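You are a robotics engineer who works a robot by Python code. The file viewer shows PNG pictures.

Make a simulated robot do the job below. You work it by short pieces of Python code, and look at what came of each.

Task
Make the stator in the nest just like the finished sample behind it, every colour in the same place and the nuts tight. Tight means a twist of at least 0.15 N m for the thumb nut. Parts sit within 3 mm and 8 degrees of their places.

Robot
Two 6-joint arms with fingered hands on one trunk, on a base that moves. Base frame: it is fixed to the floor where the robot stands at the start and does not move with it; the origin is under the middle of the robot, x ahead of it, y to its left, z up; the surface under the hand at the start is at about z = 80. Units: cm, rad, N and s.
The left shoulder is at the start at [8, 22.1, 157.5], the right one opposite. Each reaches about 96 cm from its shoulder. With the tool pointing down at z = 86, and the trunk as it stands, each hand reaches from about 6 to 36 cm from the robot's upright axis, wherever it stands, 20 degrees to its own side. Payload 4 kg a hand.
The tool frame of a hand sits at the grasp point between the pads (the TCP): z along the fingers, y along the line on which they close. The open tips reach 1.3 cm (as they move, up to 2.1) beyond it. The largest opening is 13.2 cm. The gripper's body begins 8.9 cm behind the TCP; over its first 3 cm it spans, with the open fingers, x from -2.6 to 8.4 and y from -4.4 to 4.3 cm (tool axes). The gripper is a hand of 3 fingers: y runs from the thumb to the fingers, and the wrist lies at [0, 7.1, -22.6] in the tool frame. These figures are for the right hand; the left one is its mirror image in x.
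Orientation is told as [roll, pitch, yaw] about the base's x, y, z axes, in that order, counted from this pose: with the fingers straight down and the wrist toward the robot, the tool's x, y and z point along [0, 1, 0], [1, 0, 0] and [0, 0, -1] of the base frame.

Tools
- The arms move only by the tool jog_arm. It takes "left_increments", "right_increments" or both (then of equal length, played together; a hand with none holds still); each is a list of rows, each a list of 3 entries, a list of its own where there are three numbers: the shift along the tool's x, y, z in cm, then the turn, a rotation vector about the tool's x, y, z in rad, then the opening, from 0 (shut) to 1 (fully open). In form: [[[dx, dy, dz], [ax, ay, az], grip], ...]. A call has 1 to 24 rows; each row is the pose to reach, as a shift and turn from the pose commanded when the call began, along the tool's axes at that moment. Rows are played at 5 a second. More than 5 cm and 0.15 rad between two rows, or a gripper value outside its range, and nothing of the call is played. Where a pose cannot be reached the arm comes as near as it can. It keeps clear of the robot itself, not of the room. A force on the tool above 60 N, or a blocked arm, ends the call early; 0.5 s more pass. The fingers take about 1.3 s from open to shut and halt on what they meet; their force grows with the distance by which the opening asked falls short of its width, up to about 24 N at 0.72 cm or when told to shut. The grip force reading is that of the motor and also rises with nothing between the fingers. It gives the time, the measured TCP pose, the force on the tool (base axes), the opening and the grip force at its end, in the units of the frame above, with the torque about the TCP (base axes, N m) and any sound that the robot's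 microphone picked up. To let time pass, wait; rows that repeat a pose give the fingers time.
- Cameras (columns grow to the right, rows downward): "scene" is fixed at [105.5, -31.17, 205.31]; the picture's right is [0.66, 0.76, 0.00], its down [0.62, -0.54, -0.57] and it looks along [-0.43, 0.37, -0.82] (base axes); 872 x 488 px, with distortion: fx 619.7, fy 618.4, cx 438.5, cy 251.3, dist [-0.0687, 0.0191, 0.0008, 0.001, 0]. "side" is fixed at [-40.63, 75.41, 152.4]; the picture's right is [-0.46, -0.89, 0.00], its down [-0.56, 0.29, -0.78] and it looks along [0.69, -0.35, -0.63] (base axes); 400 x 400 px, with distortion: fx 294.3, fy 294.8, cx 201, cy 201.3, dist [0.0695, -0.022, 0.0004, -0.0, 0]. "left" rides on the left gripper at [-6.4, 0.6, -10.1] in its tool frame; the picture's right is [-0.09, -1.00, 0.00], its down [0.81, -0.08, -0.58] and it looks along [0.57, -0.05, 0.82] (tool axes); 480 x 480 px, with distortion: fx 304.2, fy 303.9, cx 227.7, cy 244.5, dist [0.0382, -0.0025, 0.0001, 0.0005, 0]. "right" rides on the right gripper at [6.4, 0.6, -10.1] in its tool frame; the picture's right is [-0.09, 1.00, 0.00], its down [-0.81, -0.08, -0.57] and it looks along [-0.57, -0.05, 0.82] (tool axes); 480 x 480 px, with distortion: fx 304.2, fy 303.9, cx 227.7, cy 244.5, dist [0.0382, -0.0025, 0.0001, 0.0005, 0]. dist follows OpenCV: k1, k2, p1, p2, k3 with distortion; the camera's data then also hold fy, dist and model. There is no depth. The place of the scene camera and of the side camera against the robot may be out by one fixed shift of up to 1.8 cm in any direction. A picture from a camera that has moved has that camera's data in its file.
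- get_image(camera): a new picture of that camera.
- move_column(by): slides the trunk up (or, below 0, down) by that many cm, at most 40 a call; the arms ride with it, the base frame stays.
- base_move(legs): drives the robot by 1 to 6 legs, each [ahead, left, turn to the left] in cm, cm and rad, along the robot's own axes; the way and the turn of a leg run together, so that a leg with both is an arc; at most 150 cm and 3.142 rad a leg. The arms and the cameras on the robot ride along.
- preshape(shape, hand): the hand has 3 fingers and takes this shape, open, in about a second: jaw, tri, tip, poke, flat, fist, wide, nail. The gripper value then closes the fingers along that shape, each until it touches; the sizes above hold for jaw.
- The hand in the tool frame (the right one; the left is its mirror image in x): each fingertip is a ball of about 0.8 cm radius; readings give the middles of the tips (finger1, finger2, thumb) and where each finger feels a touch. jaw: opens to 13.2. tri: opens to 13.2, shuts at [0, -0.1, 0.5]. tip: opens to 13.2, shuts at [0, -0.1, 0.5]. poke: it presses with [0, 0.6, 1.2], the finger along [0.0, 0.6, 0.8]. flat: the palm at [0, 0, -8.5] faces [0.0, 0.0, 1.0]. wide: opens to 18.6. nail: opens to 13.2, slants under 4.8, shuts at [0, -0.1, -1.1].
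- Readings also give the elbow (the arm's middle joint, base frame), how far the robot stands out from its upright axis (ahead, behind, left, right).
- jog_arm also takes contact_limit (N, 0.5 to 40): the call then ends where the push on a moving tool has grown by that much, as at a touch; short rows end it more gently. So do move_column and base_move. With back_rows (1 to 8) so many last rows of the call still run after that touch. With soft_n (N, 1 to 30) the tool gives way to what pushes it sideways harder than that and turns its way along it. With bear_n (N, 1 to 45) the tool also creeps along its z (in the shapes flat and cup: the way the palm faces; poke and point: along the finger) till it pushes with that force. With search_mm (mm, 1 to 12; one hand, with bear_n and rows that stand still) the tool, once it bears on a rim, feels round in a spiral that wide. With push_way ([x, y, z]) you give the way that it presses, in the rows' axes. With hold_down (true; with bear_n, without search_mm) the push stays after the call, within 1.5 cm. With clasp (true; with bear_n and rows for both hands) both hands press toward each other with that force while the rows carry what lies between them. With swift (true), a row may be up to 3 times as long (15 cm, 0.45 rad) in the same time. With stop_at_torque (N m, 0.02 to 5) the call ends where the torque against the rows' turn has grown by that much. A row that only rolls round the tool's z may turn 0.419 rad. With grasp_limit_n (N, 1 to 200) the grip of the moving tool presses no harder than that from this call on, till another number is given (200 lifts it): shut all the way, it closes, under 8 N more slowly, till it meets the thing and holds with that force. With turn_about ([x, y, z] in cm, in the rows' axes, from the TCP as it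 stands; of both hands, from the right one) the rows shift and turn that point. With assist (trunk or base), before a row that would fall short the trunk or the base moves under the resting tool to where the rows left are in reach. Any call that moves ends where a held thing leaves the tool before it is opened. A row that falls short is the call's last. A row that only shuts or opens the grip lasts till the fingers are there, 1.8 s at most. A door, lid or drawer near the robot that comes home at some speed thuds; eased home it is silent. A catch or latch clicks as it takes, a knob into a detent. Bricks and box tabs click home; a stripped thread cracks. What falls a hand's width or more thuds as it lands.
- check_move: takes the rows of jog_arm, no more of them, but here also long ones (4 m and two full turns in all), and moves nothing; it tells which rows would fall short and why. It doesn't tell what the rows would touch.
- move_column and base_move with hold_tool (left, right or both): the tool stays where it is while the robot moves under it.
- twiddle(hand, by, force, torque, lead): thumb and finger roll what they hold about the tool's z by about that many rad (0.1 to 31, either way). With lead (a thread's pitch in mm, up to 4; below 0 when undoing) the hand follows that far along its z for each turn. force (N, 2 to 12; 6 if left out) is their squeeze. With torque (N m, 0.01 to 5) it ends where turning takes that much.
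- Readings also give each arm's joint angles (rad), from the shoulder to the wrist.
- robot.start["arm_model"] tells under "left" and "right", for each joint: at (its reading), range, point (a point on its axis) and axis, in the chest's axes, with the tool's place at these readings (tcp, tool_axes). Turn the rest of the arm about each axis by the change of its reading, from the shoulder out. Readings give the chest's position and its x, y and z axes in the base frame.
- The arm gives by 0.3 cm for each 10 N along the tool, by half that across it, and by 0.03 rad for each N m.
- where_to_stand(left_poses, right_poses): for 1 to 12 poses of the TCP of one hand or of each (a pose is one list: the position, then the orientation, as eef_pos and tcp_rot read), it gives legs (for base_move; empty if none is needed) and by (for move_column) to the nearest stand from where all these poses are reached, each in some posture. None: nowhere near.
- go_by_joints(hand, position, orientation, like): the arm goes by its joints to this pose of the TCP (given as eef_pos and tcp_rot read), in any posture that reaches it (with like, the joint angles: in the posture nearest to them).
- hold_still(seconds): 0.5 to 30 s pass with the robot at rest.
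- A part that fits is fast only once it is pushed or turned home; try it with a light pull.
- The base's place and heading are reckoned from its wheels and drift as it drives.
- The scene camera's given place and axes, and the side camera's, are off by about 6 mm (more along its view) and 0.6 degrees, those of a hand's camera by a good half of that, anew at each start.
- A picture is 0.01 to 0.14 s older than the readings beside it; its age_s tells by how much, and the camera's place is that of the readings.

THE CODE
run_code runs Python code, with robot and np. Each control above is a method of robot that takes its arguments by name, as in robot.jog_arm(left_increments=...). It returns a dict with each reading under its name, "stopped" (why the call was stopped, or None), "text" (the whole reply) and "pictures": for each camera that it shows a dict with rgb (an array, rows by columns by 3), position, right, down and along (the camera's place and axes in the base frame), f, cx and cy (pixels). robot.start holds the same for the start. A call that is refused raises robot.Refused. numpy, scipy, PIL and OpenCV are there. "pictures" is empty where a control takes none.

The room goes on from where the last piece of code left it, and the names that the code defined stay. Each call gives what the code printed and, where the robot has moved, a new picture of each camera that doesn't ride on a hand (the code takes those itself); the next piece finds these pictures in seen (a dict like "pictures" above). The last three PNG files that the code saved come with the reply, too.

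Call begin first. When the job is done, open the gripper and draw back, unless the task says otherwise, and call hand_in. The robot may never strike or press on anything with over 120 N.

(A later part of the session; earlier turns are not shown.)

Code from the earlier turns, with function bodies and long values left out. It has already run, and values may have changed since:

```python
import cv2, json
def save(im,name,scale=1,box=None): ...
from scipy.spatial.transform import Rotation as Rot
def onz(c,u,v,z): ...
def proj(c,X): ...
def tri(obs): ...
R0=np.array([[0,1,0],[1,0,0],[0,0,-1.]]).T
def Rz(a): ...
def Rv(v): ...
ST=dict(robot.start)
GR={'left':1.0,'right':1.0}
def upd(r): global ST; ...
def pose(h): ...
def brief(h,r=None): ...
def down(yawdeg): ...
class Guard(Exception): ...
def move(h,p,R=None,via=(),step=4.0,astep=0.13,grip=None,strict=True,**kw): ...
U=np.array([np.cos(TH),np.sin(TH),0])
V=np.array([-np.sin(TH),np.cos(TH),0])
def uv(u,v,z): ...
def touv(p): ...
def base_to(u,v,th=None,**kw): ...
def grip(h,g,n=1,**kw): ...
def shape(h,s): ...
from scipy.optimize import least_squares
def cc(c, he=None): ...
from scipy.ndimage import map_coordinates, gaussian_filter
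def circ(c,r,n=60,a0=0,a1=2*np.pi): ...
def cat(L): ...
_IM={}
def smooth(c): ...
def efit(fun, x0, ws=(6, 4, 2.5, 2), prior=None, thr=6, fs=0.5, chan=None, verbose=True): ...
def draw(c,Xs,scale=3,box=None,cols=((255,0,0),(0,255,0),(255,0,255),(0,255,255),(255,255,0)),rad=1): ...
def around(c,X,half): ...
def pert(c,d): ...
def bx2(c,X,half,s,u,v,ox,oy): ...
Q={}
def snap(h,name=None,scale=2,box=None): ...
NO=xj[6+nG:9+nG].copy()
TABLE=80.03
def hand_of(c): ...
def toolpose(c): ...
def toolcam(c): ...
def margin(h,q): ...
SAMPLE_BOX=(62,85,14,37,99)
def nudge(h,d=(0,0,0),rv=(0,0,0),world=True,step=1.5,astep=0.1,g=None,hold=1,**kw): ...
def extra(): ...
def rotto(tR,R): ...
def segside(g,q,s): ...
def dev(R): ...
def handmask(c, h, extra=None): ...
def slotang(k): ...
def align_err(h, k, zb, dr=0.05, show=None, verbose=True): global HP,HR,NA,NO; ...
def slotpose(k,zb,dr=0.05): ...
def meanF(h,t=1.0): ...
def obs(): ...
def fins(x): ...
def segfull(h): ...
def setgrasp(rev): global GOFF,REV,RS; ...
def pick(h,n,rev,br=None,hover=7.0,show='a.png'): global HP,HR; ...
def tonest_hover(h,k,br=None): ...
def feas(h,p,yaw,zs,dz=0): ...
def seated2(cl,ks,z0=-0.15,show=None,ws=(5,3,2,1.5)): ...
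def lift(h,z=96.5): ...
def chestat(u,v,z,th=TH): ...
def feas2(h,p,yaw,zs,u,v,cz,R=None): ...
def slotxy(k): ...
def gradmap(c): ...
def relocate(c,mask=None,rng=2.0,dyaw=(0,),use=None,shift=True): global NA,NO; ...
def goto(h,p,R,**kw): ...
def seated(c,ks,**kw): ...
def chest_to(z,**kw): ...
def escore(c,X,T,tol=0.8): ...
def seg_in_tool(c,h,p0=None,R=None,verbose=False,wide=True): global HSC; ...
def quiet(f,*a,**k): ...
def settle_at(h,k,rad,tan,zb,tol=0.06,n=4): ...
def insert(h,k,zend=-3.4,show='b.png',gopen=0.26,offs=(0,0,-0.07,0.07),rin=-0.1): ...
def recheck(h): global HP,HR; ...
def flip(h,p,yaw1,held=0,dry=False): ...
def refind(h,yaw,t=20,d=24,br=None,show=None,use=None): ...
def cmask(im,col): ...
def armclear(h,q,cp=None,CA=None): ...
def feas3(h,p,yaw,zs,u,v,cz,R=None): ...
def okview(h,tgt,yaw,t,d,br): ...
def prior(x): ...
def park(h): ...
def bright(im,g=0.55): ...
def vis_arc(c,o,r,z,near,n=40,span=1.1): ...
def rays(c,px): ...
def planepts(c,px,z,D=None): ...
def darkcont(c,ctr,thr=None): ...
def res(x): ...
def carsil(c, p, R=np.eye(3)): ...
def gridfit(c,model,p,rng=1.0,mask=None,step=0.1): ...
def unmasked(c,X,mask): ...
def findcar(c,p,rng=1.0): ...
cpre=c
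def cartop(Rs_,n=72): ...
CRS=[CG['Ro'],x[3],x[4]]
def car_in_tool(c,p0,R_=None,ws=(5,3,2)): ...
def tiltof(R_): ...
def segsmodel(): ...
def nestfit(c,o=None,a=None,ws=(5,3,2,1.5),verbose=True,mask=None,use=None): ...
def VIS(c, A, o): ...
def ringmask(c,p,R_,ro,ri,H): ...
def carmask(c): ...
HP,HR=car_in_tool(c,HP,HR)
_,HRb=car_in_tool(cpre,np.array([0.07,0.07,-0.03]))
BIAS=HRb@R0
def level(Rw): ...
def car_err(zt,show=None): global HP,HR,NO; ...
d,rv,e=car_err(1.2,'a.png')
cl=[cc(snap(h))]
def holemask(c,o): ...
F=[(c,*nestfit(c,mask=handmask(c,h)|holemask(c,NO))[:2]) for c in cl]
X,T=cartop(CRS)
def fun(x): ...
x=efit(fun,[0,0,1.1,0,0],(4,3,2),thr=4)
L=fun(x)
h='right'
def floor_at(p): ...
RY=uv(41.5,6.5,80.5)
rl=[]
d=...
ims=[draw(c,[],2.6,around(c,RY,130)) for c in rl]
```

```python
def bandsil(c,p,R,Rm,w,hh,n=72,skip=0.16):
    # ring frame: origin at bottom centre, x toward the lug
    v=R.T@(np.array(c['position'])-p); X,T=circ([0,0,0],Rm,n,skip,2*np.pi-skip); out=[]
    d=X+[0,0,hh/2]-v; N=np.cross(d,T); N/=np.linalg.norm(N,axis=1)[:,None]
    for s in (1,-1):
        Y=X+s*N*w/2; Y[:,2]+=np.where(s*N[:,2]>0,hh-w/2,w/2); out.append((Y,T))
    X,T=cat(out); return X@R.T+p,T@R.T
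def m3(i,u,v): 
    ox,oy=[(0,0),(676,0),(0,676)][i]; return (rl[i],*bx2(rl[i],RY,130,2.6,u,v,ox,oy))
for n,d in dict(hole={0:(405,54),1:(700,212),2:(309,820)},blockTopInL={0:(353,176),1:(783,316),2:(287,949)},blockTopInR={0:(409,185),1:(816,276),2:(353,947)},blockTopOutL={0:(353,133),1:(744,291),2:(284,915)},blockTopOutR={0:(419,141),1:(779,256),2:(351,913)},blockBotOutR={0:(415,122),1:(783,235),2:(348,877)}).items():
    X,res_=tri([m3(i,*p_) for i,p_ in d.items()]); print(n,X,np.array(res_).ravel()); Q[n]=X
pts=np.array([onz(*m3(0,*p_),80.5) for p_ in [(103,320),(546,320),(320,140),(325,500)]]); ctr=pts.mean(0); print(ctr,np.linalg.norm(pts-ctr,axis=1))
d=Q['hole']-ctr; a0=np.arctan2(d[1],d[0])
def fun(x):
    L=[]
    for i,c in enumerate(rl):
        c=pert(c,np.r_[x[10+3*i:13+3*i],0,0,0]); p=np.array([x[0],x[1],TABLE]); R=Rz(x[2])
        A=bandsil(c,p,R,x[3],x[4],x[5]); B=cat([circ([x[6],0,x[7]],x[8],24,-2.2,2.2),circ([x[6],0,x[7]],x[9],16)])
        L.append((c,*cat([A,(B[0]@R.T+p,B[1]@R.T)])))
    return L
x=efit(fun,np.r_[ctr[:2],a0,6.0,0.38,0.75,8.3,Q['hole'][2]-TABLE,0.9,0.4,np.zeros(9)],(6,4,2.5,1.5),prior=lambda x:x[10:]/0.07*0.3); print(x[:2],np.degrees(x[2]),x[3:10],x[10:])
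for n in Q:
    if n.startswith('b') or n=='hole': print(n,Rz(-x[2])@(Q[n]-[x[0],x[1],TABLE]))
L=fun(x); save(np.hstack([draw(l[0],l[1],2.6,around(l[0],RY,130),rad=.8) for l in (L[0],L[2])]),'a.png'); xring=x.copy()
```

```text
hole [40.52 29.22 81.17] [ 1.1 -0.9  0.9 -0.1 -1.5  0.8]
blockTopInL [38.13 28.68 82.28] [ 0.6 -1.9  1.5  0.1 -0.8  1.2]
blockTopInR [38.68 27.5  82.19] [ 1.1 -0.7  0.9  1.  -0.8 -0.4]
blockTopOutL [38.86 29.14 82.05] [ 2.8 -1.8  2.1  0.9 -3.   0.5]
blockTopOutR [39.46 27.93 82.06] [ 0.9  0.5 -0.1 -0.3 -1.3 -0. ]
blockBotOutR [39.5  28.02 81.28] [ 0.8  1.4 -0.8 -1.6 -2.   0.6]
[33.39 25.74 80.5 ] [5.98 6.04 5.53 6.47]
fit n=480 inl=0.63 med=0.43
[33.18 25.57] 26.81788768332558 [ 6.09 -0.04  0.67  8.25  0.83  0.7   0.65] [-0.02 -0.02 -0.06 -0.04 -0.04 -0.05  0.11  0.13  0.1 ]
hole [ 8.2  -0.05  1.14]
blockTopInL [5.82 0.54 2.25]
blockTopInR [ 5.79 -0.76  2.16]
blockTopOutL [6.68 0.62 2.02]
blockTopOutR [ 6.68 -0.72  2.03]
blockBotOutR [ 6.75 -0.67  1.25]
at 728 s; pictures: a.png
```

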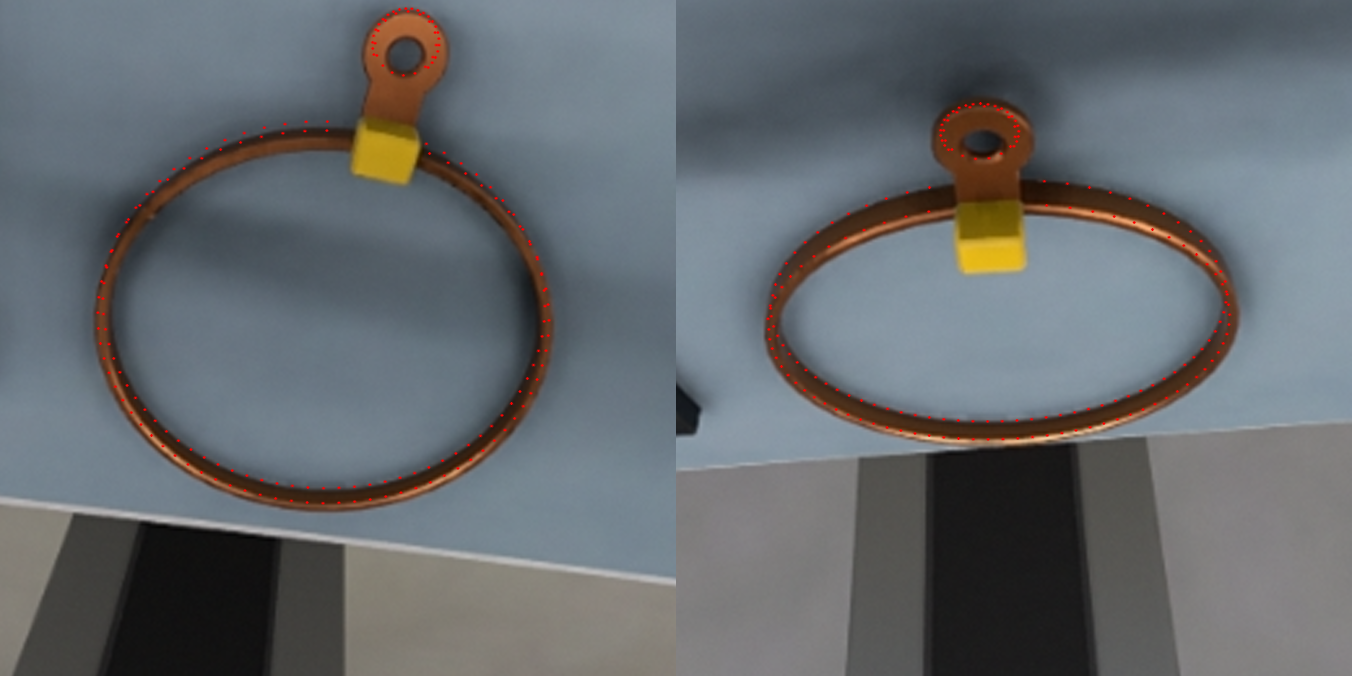

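```python
def copper(c):
    k=('cu',c['id'])
    if k not in _IM:
        im=smooth(c); _IM[k]=np.clip((im[0]-im[2])/(im[0]+im[2]+25),-0.15,0.25)
    return _IM[k]
def pedges(c,X,T,N,w,im=None,thr=0.03):
    im=copper(c) if im is None else im; p=proj(c,X); t=proj(c,X+T*0.02)-p; t/=np.linalg.norm(t,axis=1)[:,None]+1e-9
    n=np.stack([-t[:,1],t[:,0]],1); n*=np.sign(((proj(c,X+N*0.02)-p)*n).sum(1))[:,None]; s=np.arange(-w-1,w+1.01,0.25); prof=0
    for dt in (-1,0,1):
        q=p[:,None,:]+n[:,None,:]*s[None,:,None]+t[:,None,:]*dt; prof=prof+map_coordinates(im,[q[...,1],q[...,0]],order=1,mode='nearest')/3
    g=np.maximum(prof[:,:-4]-prof[:,4:],0); s2=s[2:-2]; j=np.argmax(g*np.exp(-0.5*(s2/(w*1.2))**2),1); ii=np.arange(len(j))
    wt=g**2*(np.abs(s2[None]-s2[j][:,None])<1.3); o=(wt*s2).sum(1)/(wt.sum(1)+1e-12)
    ok=(g[ii,j]>thr)&(p[:,0]>3)&(p[:,0]<476)&(p[:,1]>3)&(p[:,1]<476)
    return p+n*o[:,None],n,ok
def pfit(fun,x0,ws=(6,4,2.5,2),prior=None,verbose=True,imf=copper,thr=0.03):
    x=np.array(x0,float)
    for w in ws:
        E=[]
        for l in fun(x):
            e,n,ok=pedges(l[0],l[1],l[2],l[3],w,imf(l[0]),thr); E.append((e,n,ok&l[4] if len(l)>4 else ok))
        def res(x):
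            r=np.concatenate([((proj(l[0],l[1][ok])-e[ok])*n[ok]).sum(1) for l,(e,n,ok) in zip(fun(x),E) if ok.any()]); fs=max(0.5,w/4)
            r=np.sign(r)*fs*np.sqrt(np.log1p((r/fs)**2))
            return r if prior is None else np.r_[r,prior(x)]
        s=least_squares(res,x,x_scale='jac',max_nfev=30); x=s.x
    global PQ; PQ=(len(s.fun),float(np.median(np.abs(s.fun))))
    if verbose: print('pfit n=%d med=%.2f'%PQ)
    return x
def cat3(L): return tuple(np.vstack([l[i] for l in L]) for i in range(3))
def discsil(v,ctr,r,z0,z1,n,a0=0,a1=2*np.pi,hole=False):
    X,T=circ([ctr[0],ctr[1],0],r,n,a0,a1); N=(X-[ctr[0],ctr[1],0])/r*(-1 if hole else 1)
    X[:,2]=z1; facing=((v-X)*N).sum(1)>0; X[:,2]=np.where(facing,z0,z1); return X,T,N
def ringsil(c,p,R,g,n=72):
    v=R.T@(np.array(c['position'])-p); X,T=circ([0,0,0],g['Rm'],n,0.2,2*np.pi-0.2); out=[]; w,hh=g['w'],g['h']
    N=np.cross(X+[0,0,hh/2]-v,T); N/=np.linalg.norm(N,axis=1)[:,None]
    for s in (1,-1):
        Y=X+s*N*w/2; Y[:,2]+=np.where(s*N[:,2]>0,hh-w/2,w/2); out.append((Y,T,s*N))
    out+=[discsil(v,[g['lx'],0],g['lr'],g['lz']-g['lt'],g['lz'],28,-2.2,2.2),discsil(v,[g['lx'],0],g['hr'],g['lz']-g['lt'],g['lz'],16,hole=True)]
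    X,T,N=cat3(out); return X@R.T+p,T@R.T,N@R.T
RN=['Rm','w','h','lx','lz','lr','hr','lt']
def fun(x):
    g=dict(zip(RN,x[3:11])); L=[]
    for i,c in enumerate(rl):
        c=pert(c,np.r_[x[11+3*i:14+3*i],0,0,0]); L.append((c,*ringsil(c,np.array([x[0],x[1],TABLE]),Rz(x[2]),g)))
    return L
x=pfit(fun,np.r_[xring[:3],6.0,0.38,0.8,8.25,1.15,0.9,0.43,0.2,np.zeros(9)],(8,5,3,2),prior=lambda x:np.r_[x[11:]/0.07*0.5]); print(x[:2],np.degrees(x[2]),dict(zip(RN,np.round(x[3:11],2).tolist())),x[11:])
L=fun(x); save(np.hstack([draw(l[0],l[1],2.6,around(l[0],RY,130),rad=.8) for l in (L[0],L[2])]),'a.png'); xring=x.copy()
```

```text
pfit n=569 med=0.14
[33.05 25.41] 27.03005186594083 {'Rm': 6.07, 'w': 0.31, 'h': 0.8, 'lx': 8.34, 'lz': 1.13, 'lr': 0.92, 'hr': 0.33, 'lt': 0.21} [ 0.08  0.02  0.02 -0.04 -0.06 -0.07 -0.04  0.04  0.01]
at 728 s; pictures: a.png
```

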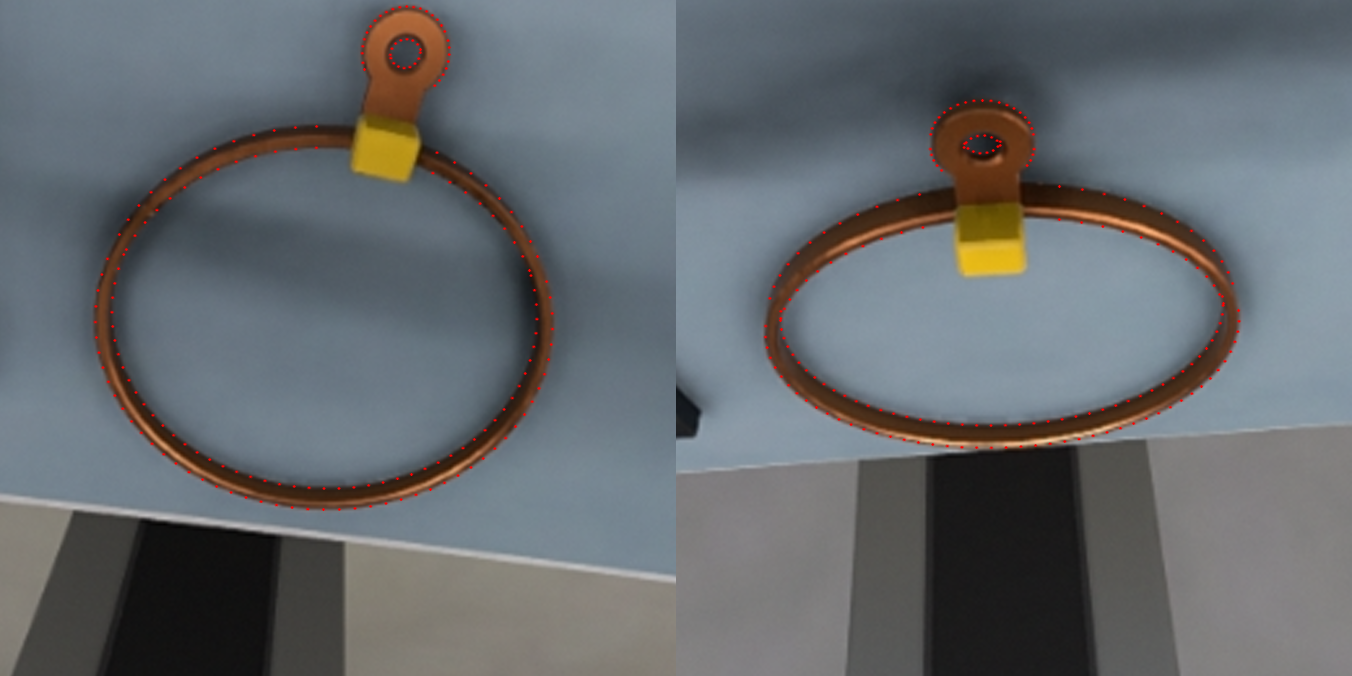

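```python
RG={'Y':dict(zip(RN,xring[3:11]))}; RG['Y'].update(Rm=6.05,lx=8.31)
RG['G']=dict(RG['Y'],Rm=5.43); RG['B']=dict(RG['Y'],Rm=4.82)
RING={'Y':dict(p=np.array([xring[0],xring[1],TABLE]),a=xring[2])}
def findring(c,col,ws=(7,4,2.5,2),free=False):
    s=RING[col]; m=handmask(c,hand_of(c)); g=dict(RG[col])
    ok=unmasked(c,ringsil(c,s['p'],Rz(s['a']),g)[0],m)
    def fun(x):
        if free: g['Rm']=x[3]
        return [(c,*ringsil(c,np.array([x[0],x[1],s['p'][2]]),Rz(x[2]),g),ok)]
    x=pfit(fun,[s['p'][0],s['p'][1],s['a']]+([g['Rm']] if free else []),ws,verbose=False); s['p']=np.array([x[0],x[1],s['p'][2]]); s['a']=x[2]
    print('ring',col,s['p'],'%.1f'%np.degrees(x[2]),PQ,x[3:]); return fun(x)[0][1][ok]
RR=R0.T@Rz(-np.pi/2)   # ring axes in the tool frame: lug toward tool -x
print(RR@[1,0,0])
def ringR(a): return Rz(a)@RR.T
print(feas(h,RING['Y']['p'],117,(81,88)))
move(h,uv(48,0,93),down(-65)); chest_to(158.3); move(h,uv(50,-4,91),down(-65))
flip(h,uv(50,-4,91),125)
print(feas(h,RING['Y']['p'],117,(81,86,92)))
```

```text
[-1.  0.  0.]
[0.05 0.05]
chest z 158.2 None
flip rows 33 tilt 18 err 0.00 clear 6.3 q1 min 0.04
[0.05 0.05]
at 739 s; pictures: scene, side
```

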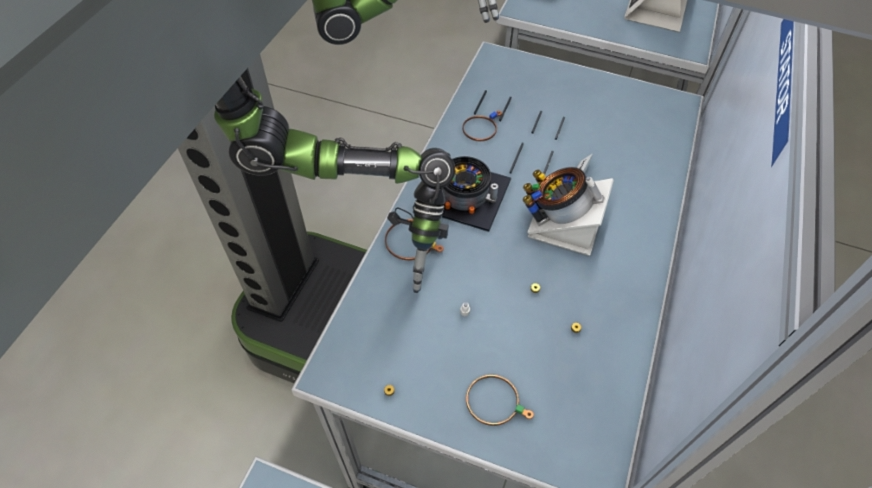

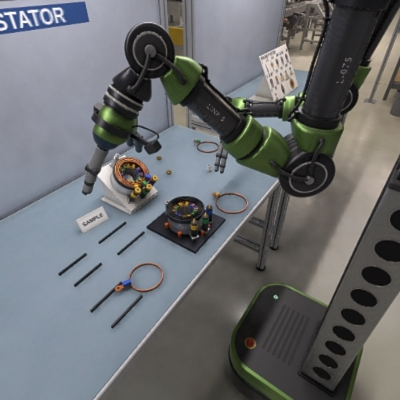

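```python
for st in [(3,10,154),(3,16,156),(3,20,156),(1,20,155),(6,22,158)]: print(st,feas2(h,RING['Y']['p'],117,(81,86,90),*st),feas2(h,NO,-94,(88,94),*st))
base_to(2,19); chest_to(155.5)
s=RING['Y']; R=ringR(s['a']); move(h,s['p']+[0,0,7],R); brief(h)
c=cc(snap(h)); Xr=findring(c,'Y',(12,8,4,2)); save(draw(c,Xr,1.6,rad=.8),'a.png')
```

```text
(3, 10, 154) {-1: 0.0} {1: 0.16}
(3, 16, 156) {-1: 0.11} {1: 0.29}
(3, 20, 156) {-1: 0.16} {1: 0.37}
(1, 20, 155) {-1: 0.15} {1: 0.4}
(6, 22, 158) {-1: 0.22} {1: 0.39}
base uv [ 2.38 18.7 ] hd 28.1 None
chest z 155.46 None
right pos [33.08 25.41 87.06] rot [ -0.2   0.1 116.9] F [-0.5, 0.0, -0.1] M [-0.02, 0.03, 0.0] w 13.13 gf 0.0 q [-0.52 -0.04  0.    1.48 -0.61 -1.79 -1.06] stopped None
ring Y [33.1  25.4  80.03] 27.1 (188, 0.3723902132234065) []
at 743 s; pictures: scene, side, a.png
```

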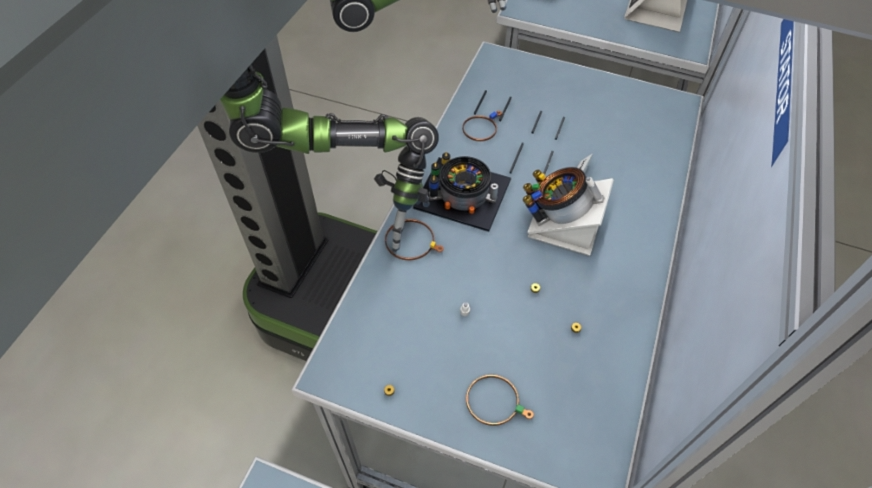

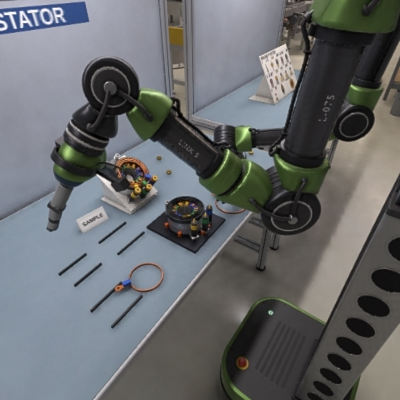

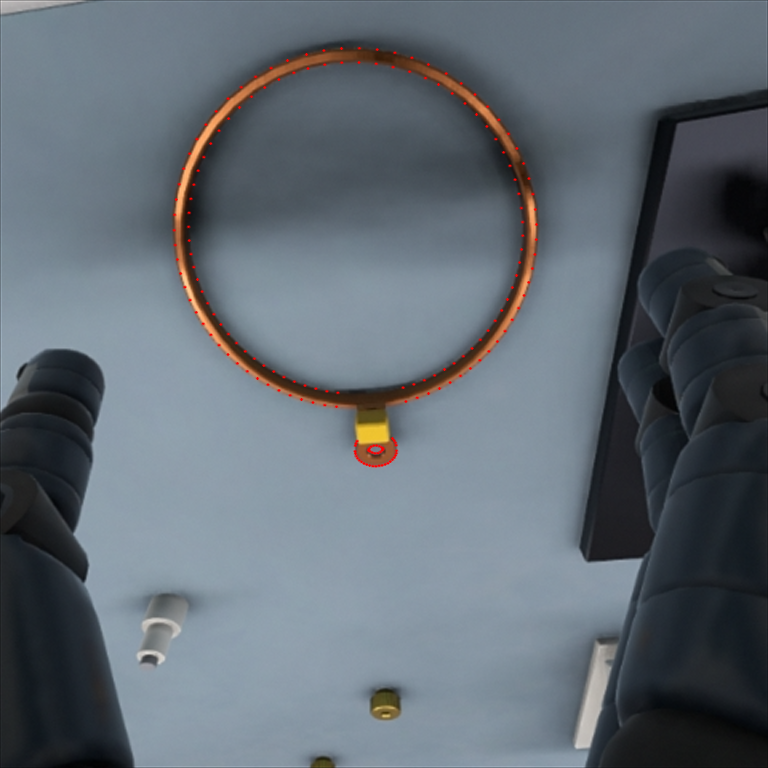

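```python
def ring_down(col):
    s=RING[col]
    for up in (2.4,1.75):
        c=cc(snap(h)); findring(c,col); tp,tR=toolpose(c); R=ringR(s['a'])@Rv([-0.008,0,0]); d=s['p']+[0,0,up]-R@[0,0.03,0]-tp; print(d)
        r=nudge(h,d,rotto(tR,R),step=0.7,contact_limit=3)
        if r['stopped']: raise Guard('early touch')
    c=cc(snap(h)); findring(c,col); tp,tR=toolpose(c); d=s['p']-tp; print('ring in tool',tR.T@d)
    r=nudge(h,[d[0],d[1],-0.9],step=0.08,contact_limit=2); print(meanF(h,0.6),ST[h+'_moment'],[l for l in extra() if 'touch' in l])
    c=cc(snap(h)); Xr=findring(c,col); tp,tR=toolpose(c); print('ring in tool',tR.T@(s['p']-tp),'tcp z',tp[2],ST[h+'_eef_pos'][2],ST[h+'_fingertips'])
    return c,Xr
print(R0@Rv([-0.008,0,0])@[0,-7,0])
c,Xr=ring_down('Y'); save(draw(c,Xr,2,(0,0,480,400),rad=.8),'a.png')
```

```text
[-7.    0.   -0.06]
ring Y [33.1  25.4  80.03] 27.1 (188, 0.37026323938414774) []
[-0.07 -0.29 -4.5 ]
ring Y [33.07 25.41 80.03] 26.6 (168, 0.7386973012169475) []
[-0.15  0.16 -0.73]
ring Y [33.21 25.4  80.03] 26.9 (172, 0.5967845834128556) []
ring in tool [-0.01  0.04  1.68]
STOP: stopped in row 11 (right hand): the force on the tool changed by as much as was asked; the commanded pose now lies on the row's line, as far along as the tool got
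[-0.1   0.24  1.88] [-0.12, -0.09, 0.0] ['right_touch: [-, -, [-0.01, -7.5, 1.2]]']
ring Y [33.07 25.46 80.03] 27.3 (153, 0.7991721422672211) []
ring in tool [-0.02 -0.13  1.21] tcp z 81.24205188467982 81.22 [[1.24, 7.32, 0.46], [-1.2, 7.5, 0.46], [0.0, -7.5, 0.51]]
at 750 s; pictures: scene, side, a.png
```

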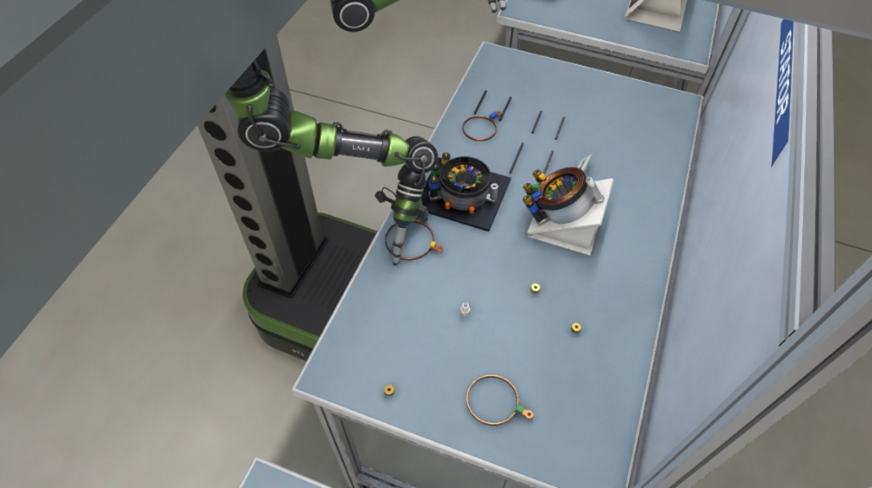

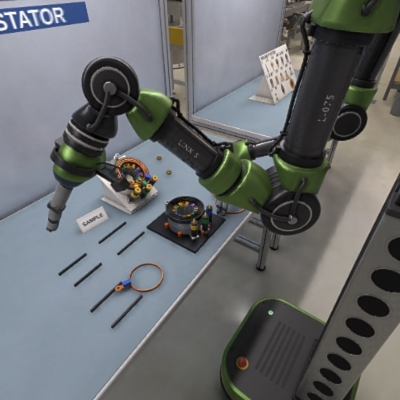

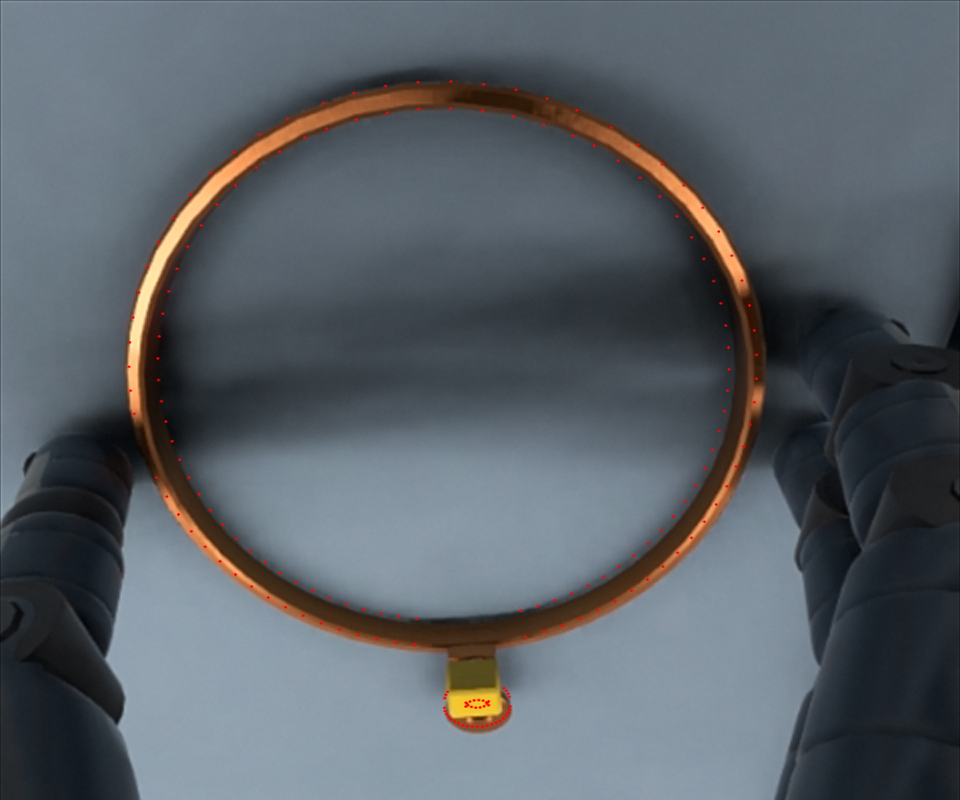

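```python
r=nudge(h,[0,-0.13,0.03],[0.012,0,0],world=False); print(meanF(h,0.6),ST[h+'_moment'],[l for l in extra() if 'right_touch' in l])
def ringsil2(c,p,R,g):
    X,T,N=ringsil(c,p,R,g); k=np.ones(len(X),bool); k[-16:]=False; k[-44:-38]=False; k[-22:-16]=False; return X[k],T[k],N[k]
def ring_in_tool(c,col,p0,R_,ws=(5,3,2),tsig=0.1):
    t=toolcam(c); m=handmask(c,h); ok=unmasked(t,ringsil2(t,p0,R_,RG[col])[0],m)
    def fun(x): return [(t,*ringsil2(t,p0+x[:3],Rv(x[3:])@R_,RG[col]),ok)]
    x=pfit(fun,np.zeros(6),ws,prior=lambda x:x[3:]/tsig*0.5,verbose=False); return p0+x[:3],Rv(x[3:])@R_
def rdev(R_): return np.degrees(Rot.from_matrix(R_@RR.T).as_rotvec())
c=cc(snap(h)); HP,HR=ring_in_tool(c,'Y',np.array([0,0,1.2]),RR); print('before',HP,rdev(HR),PQ); cpre=c; HPb,HRb=HP,HR
grip(h,0.6,1,grasp_limit_n=6); brief(h); print(ST['right_fingertips'],extra())
c=cc(snap(h)); HP,HR=ring_in_tool(c,'Y',HP,HR); print('closed',HP,rdev(HR),PQ)
nudge(h,[0,0,1.5],step=0.4); print(meanF(h),extra()[-1:],ST['right_grip_force'])
c=cc(snap(h)); HP,HR=ring_in_tool(c,'Y',HP,HR); print('held',HP,rdev(HR),PQ)
t=toolcam(c); save(draw(t,ringsil2(t,HP,HR,RG['Y'])[0],2,(0,0,480,400),rad=.8),'a.png')
```

```text
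[-0.43  0.1   0.98] [-0.01, 0.03, 0.02] ['right_touch: [-, -, [-0.04, -7.57, 1.18]]']
before [ 0.01 -0.01  0.93] [ 0.46  0.7  -0.03] (163, 0.27485608383396454)
right pos [33.05 25.12 81.35] rot [ -0.2   0.2 117. ] F [1.5, 0.1, 1.7] M [0.11, 0.05, -0.03] w 11.66 gf 6.1 q [-0.51  0.01  0.    1.25 -0.59 -1.64 -0.96] stopped None
[[1.18, 6.82, 0.5], [-1.27, 6.81, 0.54], [-0.02, -6.72, 0.38]] ['left_mean force: [-0.06, 0.25, -0.1]', 'right_mean force: [0.19, 0.06, 0.67]', 'right_touch: [[1.05, 6.56, 0.89], [-1.12, 6.16, 0.66], [-0.04, -5.98, 0.48]]']
closed [0.   0.01 0.93] [ 0.05  0.87 -0.13] (146, 0.2734019572985634)
[-0.11 -0.02 -0.9 ] ['right_touch: [[1.04, 5.97, 0.5], [-1.13, 6.16, 0.54], [0.04, -6.17, 0.53]]'] 5.6
held [ 0.02 -0.02  0.98] [ 0.03  3.09 -0.08] (141, 0.21484744669824934)
at 754 s; pictures: scene, side, a.png
```

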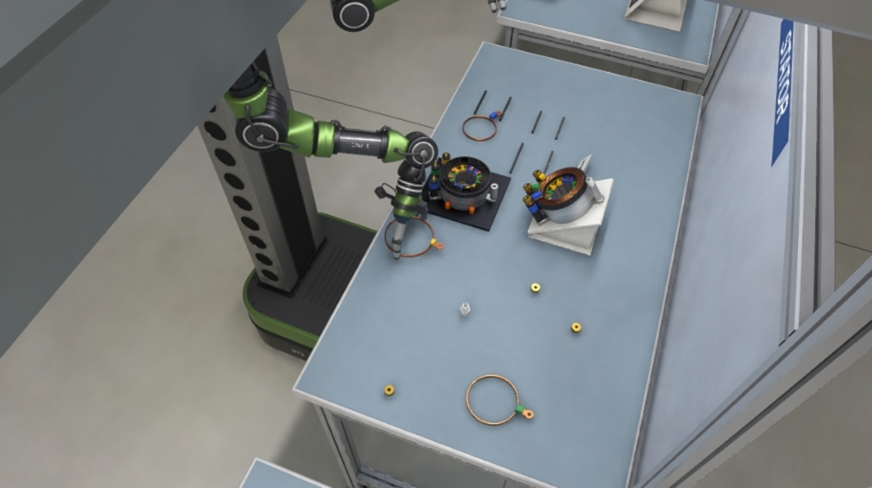

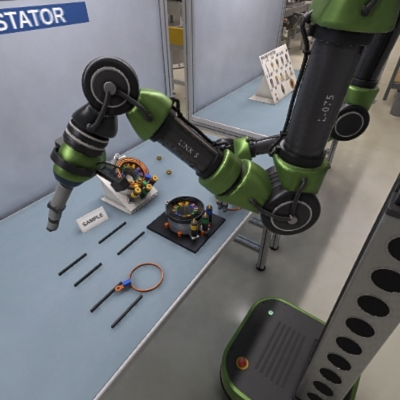

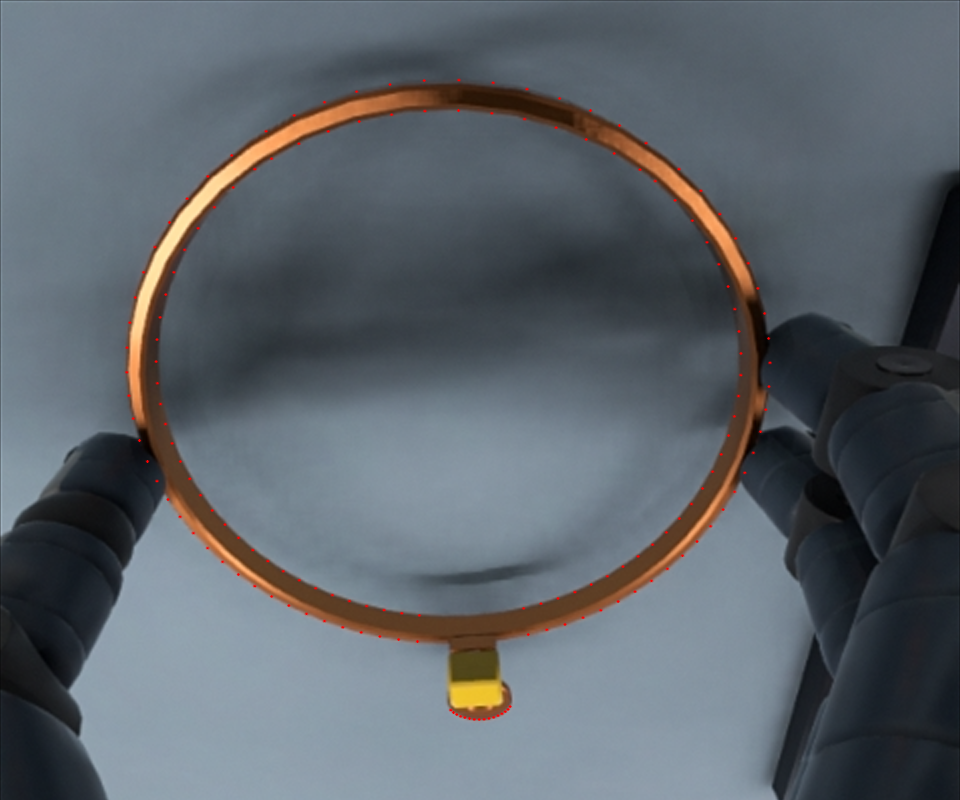

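```python
for i in range(3):
    F=meanF(h,3.5); c=cc(snap(h)); HP,HR=ring_in_tool(c,'Y',HP,HR); print(ST['t'],'held',HP,rdev(HR),F,ST['right_grip_force'],ST['right_grip_width'])
```

```text
758.0 held [ 0.02 -0.03  0.98] [ 0.05  3.01 -0.11] [ 0.02  0.16 -0.85] 5.9 11.59
761.5 held [ 0.02 -0.03  0.98] [ 0.05  3.02 -0.1 ] [ 0.08  0.1  -0.91] 6.2 11.59
765.0 held [ 0.02 -0.03  0.98] [ 0.05  3.03 -0.11] [-0.1   0.07 -0.87] 6.5 11.59
at 765 s; pictures: scene, side
```

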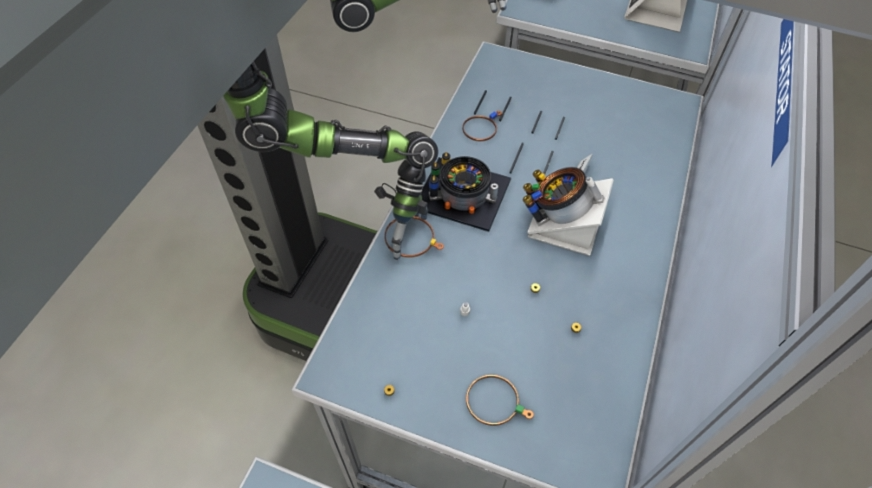

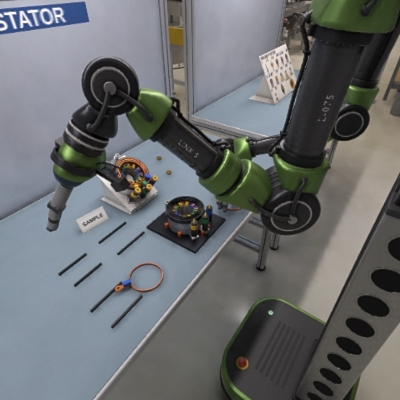

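```python
def rcheck(col):
    global HP,HR
    c=cc(snap(h)); HP,HR=ring_in_tool(c,col,HP,HR,ws=(8,5,3,2)); print('held',HP,rdev(HR),PQ,ST[h+'_grip_width'],ST[h+'_grip_force']); return c
chest_to(158.3); move(h,uv(45,-12,85.5),down(110),step=2.5); rcheck('Y')
flip(h,uv(45,-12,85.5),-94,dry=True)
flip(h,uv(45,-12,85.5),-94); c=rcheck('Y'); brief(h)
```

```text
chest z 158.51 None
STOP: stopped in row 7 (right hand): the held thing left the tool; the commanded pose is now the measured one
Traceback (most recent call last):
  File "code98", line 5, in <module>
    chest_to(158.3); move(h,uv(45,-12,85.5),down(110),step=2.5); rcheck('Y')
                     ~~~~^^^^^^^^^^^^^^^^^^^^^^^^^^^^^^^^^^^^^^
  File "code13", line 15, in move
    if strict and (e>0.5 or ea>0.03): raise Guard('SHORT %.2f %.3f %s %s'%(e,ea,r['stopped'],[l for l in r['text'].split('\n') if 'reach' in l]))
                                      ^^^^^^^^^^^^^^^^^^^^^^^^^^^^^^^^^^^^^^^^^^^^^^^^^^^^^^^^^^^^^^^^^^^^^^^^^^^^^^^^^^^^^^^^^^^^^^^^^^^^^^^^^^^
Guard: SHORT 6.62 0.037 stopped in row 7 (right hand): the held thing left the tool; the commanded pose is now the measured one []
at 768 s; pictures: scene, side
```

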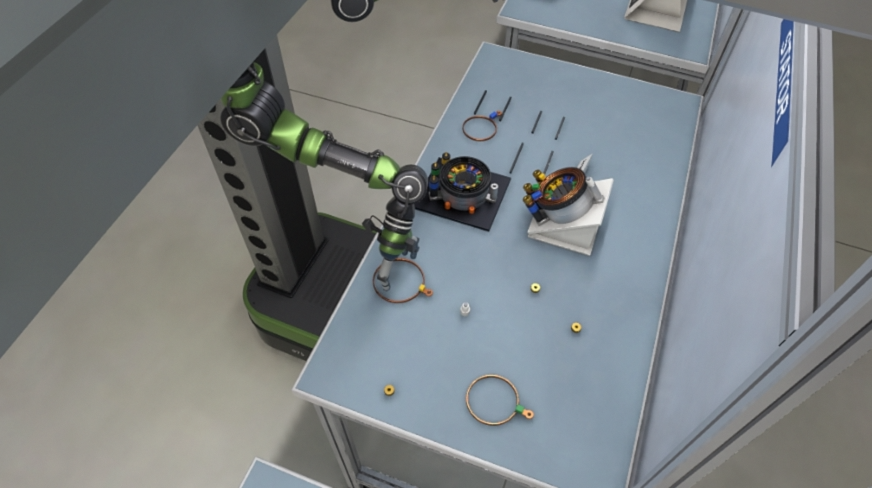

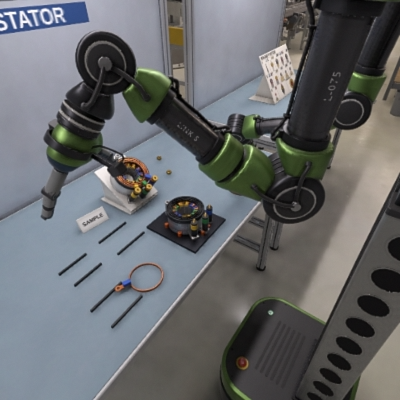

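```python
print(ST['text']); c=cc(snap(h,'a.png',1.6))
```

```text
t: 767.7
left_eef_pos: [9.79, 75.2, 119.43]
left_tcp_rot: [0.442, -0.175, -0.986]
left_wrist_force: [-0.4, 0.4, 0.6]
left_moment: [-0.01, -0.02, 0.01]
left_grip_width: 13.15
left_grip_force: 0.1
left_shape: tip
left_fingertips: [[-1.22, 7.4, 0.67], [1.26, 7.44, 0.57], [0.03, -7.53, 0.46]]
left_joint angles: [0.606, -0.058, 0.0, 2.363, -0.297, -1.705, -2.012]
left_elbow: [-9.23, 41.86, 120.78]
right_eef_pos: [41.06, 15.65, 85.56]
right_tcp_rot: [0.0, -0.005, 1.957]
right_wrist_force: [-0.4, -0.5, 0.6]
right_moment: [0.01, 0.0, 0.03]
right_grip_width: 8.92
right_grip_force: 4.2
right_shape: tip
right_fingertips: [[1.22, 5.1, 0.58], [-1.18, 5.17, 0.64], [-0.05, -5.04, 0.54]]
right_joint angles: [-0.147, -0.033, 0.0, 1.34, -0.67, -1.518, -1.213]
right_elbow: [12.3, 2.93, 120.74]
right joints allow a turn about the tool's z of: [4.538, -1.396]
trunk travel left (down, up): [-83.7, 0.3]
robot x, y, heading: [-6.72, 17.62, 0.491]
stands out: [47.4, 29.0, 51.8, 31.7]
chest position: [-6.71, 17.57, 158.49]
chest axes: [[0.8839, 0.4677, -0.0015], [-0.4677, 0.8839, -0.0004], [0.0011, 0.0011, 1.0]]
stopped in row 7 (right hand): the held thing left the tool; the commanded pose is now the measured one
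at 768 s; pictures: a.png
```

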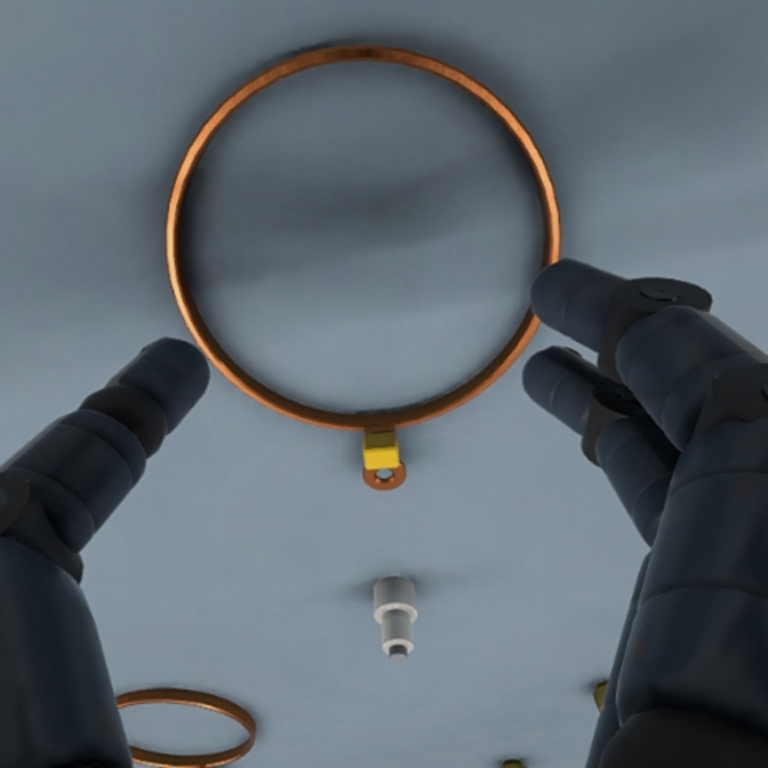

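```python
grip(h,1.0,1); RING['Y']['p']=np.r_[onz(c,228,150,80.4)[:2],TABLE]; RING['Y']['a']=np.radians(24)
def ringcoarse(c,col,rng=1.5):
    s=RING[col]; cu=gaussian_filter(copper(c),1.0); X=circ([0,0,0.5],RG[col]['Rm'],60)[0]; best=(-9,)
    for dx in np.arange(-rng,rng+.01,.1):
        for dy in np.arange(-rng,rng+.01,.1):
            q=proj(c,X+s['p']+[dx,dy,0]); sc=map_coordinates(cu,[q[:,1],q[:,0]],order=1,cval=-0.1).mean()
            if sc>best[0]: best=(sc,dx,dy)
    s['p']=s['p']+[best[1],best[2],0]; L=circ([8.31,0,1.13],0.65,16)[0]; b2=(-9,)
    for a in np.radians(np.arange(0,360,1)):
        q=proj(c,L@Rz(a).T+s['p']); sc=map_coordinates(cu,[q[:,1],q[:,0]],order=1,cval=-0.1).mean()
        if sc>b2[0]: b2=(sc,a)
    s['a']=b2[1]; print('coarse',s['p'],round(best[0],2),round(np.degrees(b2[1])),round(b2[0],2))
c=cc(snap(h)); ringcoarse(c,'Y'); findring(c,'Y')
def ring_down(col,tilt=-0.004):
    s=RING[col]
    for up in (2.6,1.85):
        c=cc(snap(h)); quiet(findring,c,col); tp,tR=toolpose(c); R=ringR(s['a'])@Rv([tilt,0,0]); d=s['p']+[0,0,up]-tp
        r=nudge(h,d,rotto(tR,R),step=0.7,contact_limit=3)
        if r['stopped']: raise Guard('early touch')
    c=cc(snap(h)); p,R_=ring_in_tool(c,col,np.array([0,0,1.55]),RR); print('ring in tool',p,rdev(R_))
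    if abs(p[0])>0.05 or abs(p[1])>0.05: nudge(h,[p[0],p[1],0],world=False)
    r=quiet(nudge,h,[0,0,-1.0],step=0.08,contact_limit=3); print(meanF(h,0.6),[l for l in extra() if h+'_touch' in l])
ring_down('Y')
r=upd(robot.jog_arm(right_increments=[[[0,0,0],[0,0,0],1.0]]*4,bear_n=6)); print(ST['right_wrist_force'],ST['right_eef_pos'],ST['right_moment'],extra())
c=cc(snap(h)); HP,HR=ring_in_tool(c,'Y',np.array([0,0,0.9]),RR); print('before',HP,rdev(HR),PQ)
r=upd(robot.jog_arm(right_increments=[[[0,0,0],[0,0,0],0.0]]*3,bear_n=6,grasp_limit_n=9)); GR[h]=0.0; print(ST['right_wrist_force'],ST['right_fingertips'],extra())
rcheck('Y')
nudge(h,[0,0,0.8],step=0.2); print(meanF(h,0.6),ST['right_fingertips'],extra()); c=rcheck('Y')
```

```text
coarse [40.81 15.91 80.03] 0.25 23 0.25
ring Y [40.84 15.9  80.03] 22.8 (188, 0.4061008531834469) []
ring in tool [0.08 0.1  1.68] [0.02 0.42 0.08]
[-0.2  -0.49  2.27] ['right_touch: [[1.08, 7.41, 1.23], [-1.28, 7.39, 1.19], [0.05, -7.57, 1.22]]']
[-0.2, 0.1, 5.2] [40.75, 15.76, 81.07] [0.06, 0.02, 0.02] ['left_mean force: [0.04, -0.35, -0.12]', 'right_mean force: [-0.2, -0.38, 4.24]', 'right_touch: [[1.2, 7.33, 1.12], [-1.18, 7.58, 1.19], [-0.03, -7.47, 1.21]]']
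before [-0.03 -0.06  0.88] [0.21 0.45 0.11] (161, 0.27968568331164345)
[-0.1, -0.4, 6.3] [[1.21, 6.74, 0.48], [-1.14, 6.78, 0.39], [0.05, -6.73, 0.4]] ['left_mean force: [0.16, -0.18, 0.15]', 'right_mean force: [-0.71, 0.76, 5.54]', 'right_touch: [[1.09, 6.88, 0.95], [-1.26, 6.71, 0.77], [0.01, -6.45, 0.62]]']
held [ 0.01 -0.03  0.79] [0.48 0.46 0.11] (147, 0.2697010963295552) 11.21 8.5
[-0.03 -0.19 -1.07] [[1.2, 6.6, 0.43], [-1.17, 6.69, 0.45], [-0.1, -6.69, 0.39]] ['left_mean force: [-0.36, 0.04, 0.03]', 'right_mean force: [-0.03, -0.19, -1.07]', 'right_touch: [[0.99, 6.14, 0.47], [-1.13, 6.06, 0.52], [-0.11, -6.09, 0.45]]']
held [0.01 0.   0.87] [0.65 2.21 0.07] (141, 0.24172512071356844) 11.29 8.9
at 781 s; pictures: scene, side
```

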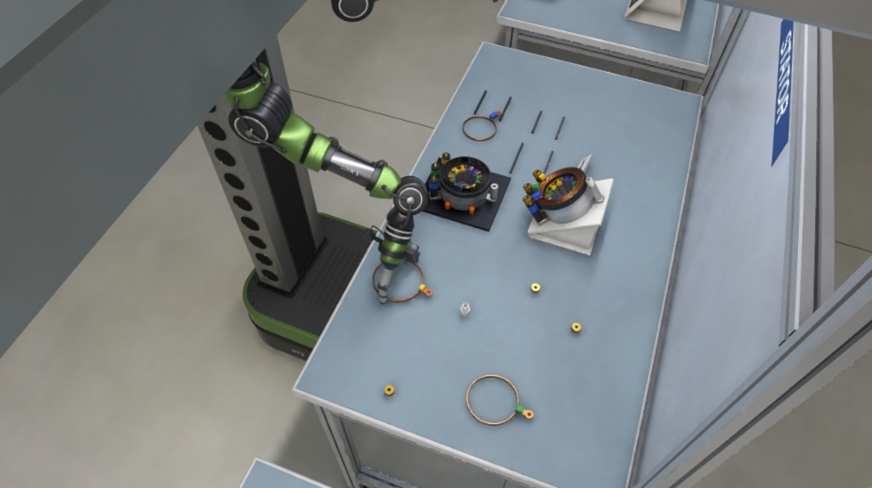

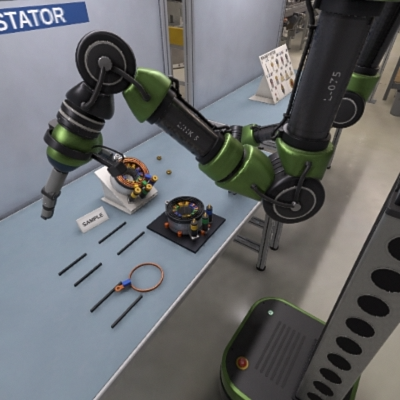

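```python
nudge(h,[0,0,0.3])
for d in (-V*5,V*5,-V*7.5,V*7.5,U*2.5,-U*2.5):
    r=nudge(h,d,step=2.5)
    if r['stopped']: break
    rcheck('Y')
print(ST['right_fingertips'],extra())
```

```text
held [0.02 0.   0.88] [0.67 2.57 0.08] (140, 0.20273612802635066) 11.3 8.9
held [ 0.02 -0.    0.88] [0.67 2.94 0.1 ] (140, 0.20324206601341144) 11.3 8.9
held [0.02 0.   0.89] [0.72 3.55 0.1 ] (141, 0.22428555924481106) 11.3 8.9
STOP: stopped in row 5 (right hand): the held thing left the tool; the commanded pose is now the measured one
[[1.25, 5.0, 0.62], [-1.33, 5.02, 0.53], [-0.05, -4.62, 0.52]] ['right_touch: [[1.19, 5.02, 1.39], [-1.02, 5.1, 1.42], -]', 'stopped in row 5 (right hand): the held thing left the tool; the commanded pose is now the measured one']
at 786 s; pictures: scene, side
```

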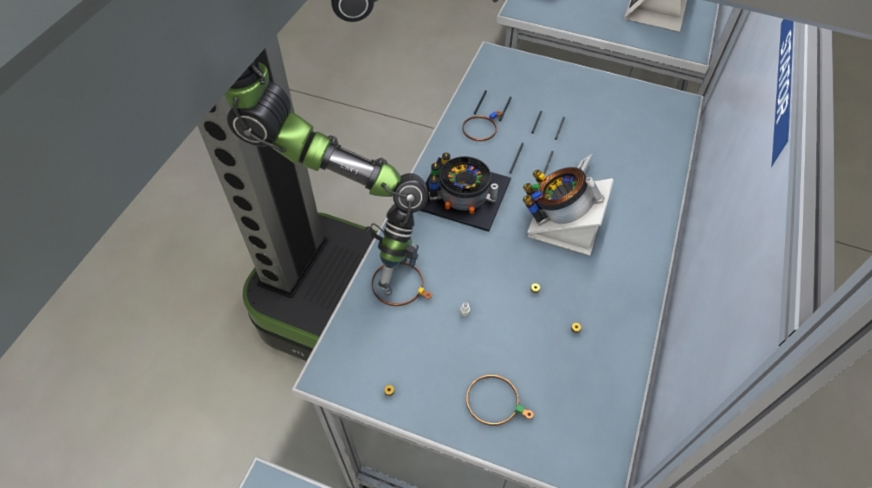

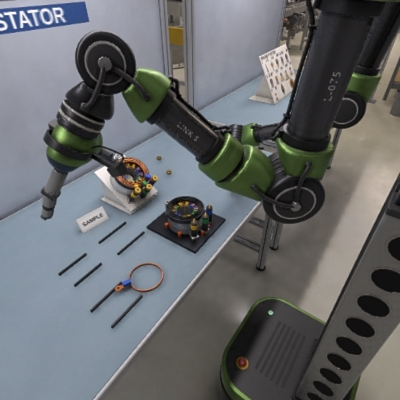

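```python
nudge(h,[0,0,3],step=0.7); grip(h,1.0,1); nudge(h,[0,0,2])
c=cc(snap(h)); ringcoarse(c,'Y',2.5); findring(c,'Y')
def ring_turn(col,a1,p1=None,g=1.0):
    # slide the ring on the table (it is not lifted)
    s=RING[col]; ring_down(col); nudge(h,[0,0,0.1]); grip(h,0.0,1,grasp_limit_n=4); print('w',ST[h+'_grip_width'])
    p,R=pose(h); da=np.radians(a1)-s['a']; da=(da+np.pi)%(2*np.pi)-np.pi; d=np.zeros(3) if p1 is None else np.r_[(p1-s['p'])[:2],0]
    r=nudge(h,d+[0,0,0.1],[0,0,da],astep=0.1); 
    grip(h,g,2); nudge(h,[0,0,5],step=1); s['p']=s['p']+d; s['a']+=da
    c=cc(snap(h)); ringcoarse(c,col); return c,findring(c,col)
print(feas(h,RING['Y']['p'],188,(81,88)),touv(RING['Y']['p']))
c,Xr=ring_turn('Y',98,uv(44.5,-5,TABLE)); save(draw(c,Xr,1.5,rad=.8),'a.png')
```

```text
coarse [41.91 14.5  80.03] 0.25 25 0.25
ring Y [41.89 14.52 80.03] 25.2 (188, 0.30816112544545704) []
[-1.   0.2] [43.79 -6.92 80.03]
ring in tool [0.11 0.03 1.57] [ 0.32  0.68 -0.51]
[ 0.12 -0.22  1.06] ['right_touch: [[1.24, 7.39, 1.23], [-1.25, 7.4, 1.32], [-0.02, -7.51, 1.22]]']
w 11.6
coarse [41.41 16.75 80.03] 0.25 98 0.25
ring Y [41.39 16.77 80.03] 97.9 (188, 0.6306908378643747) []
at 808 s; pictures: scene, side, a.png
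```

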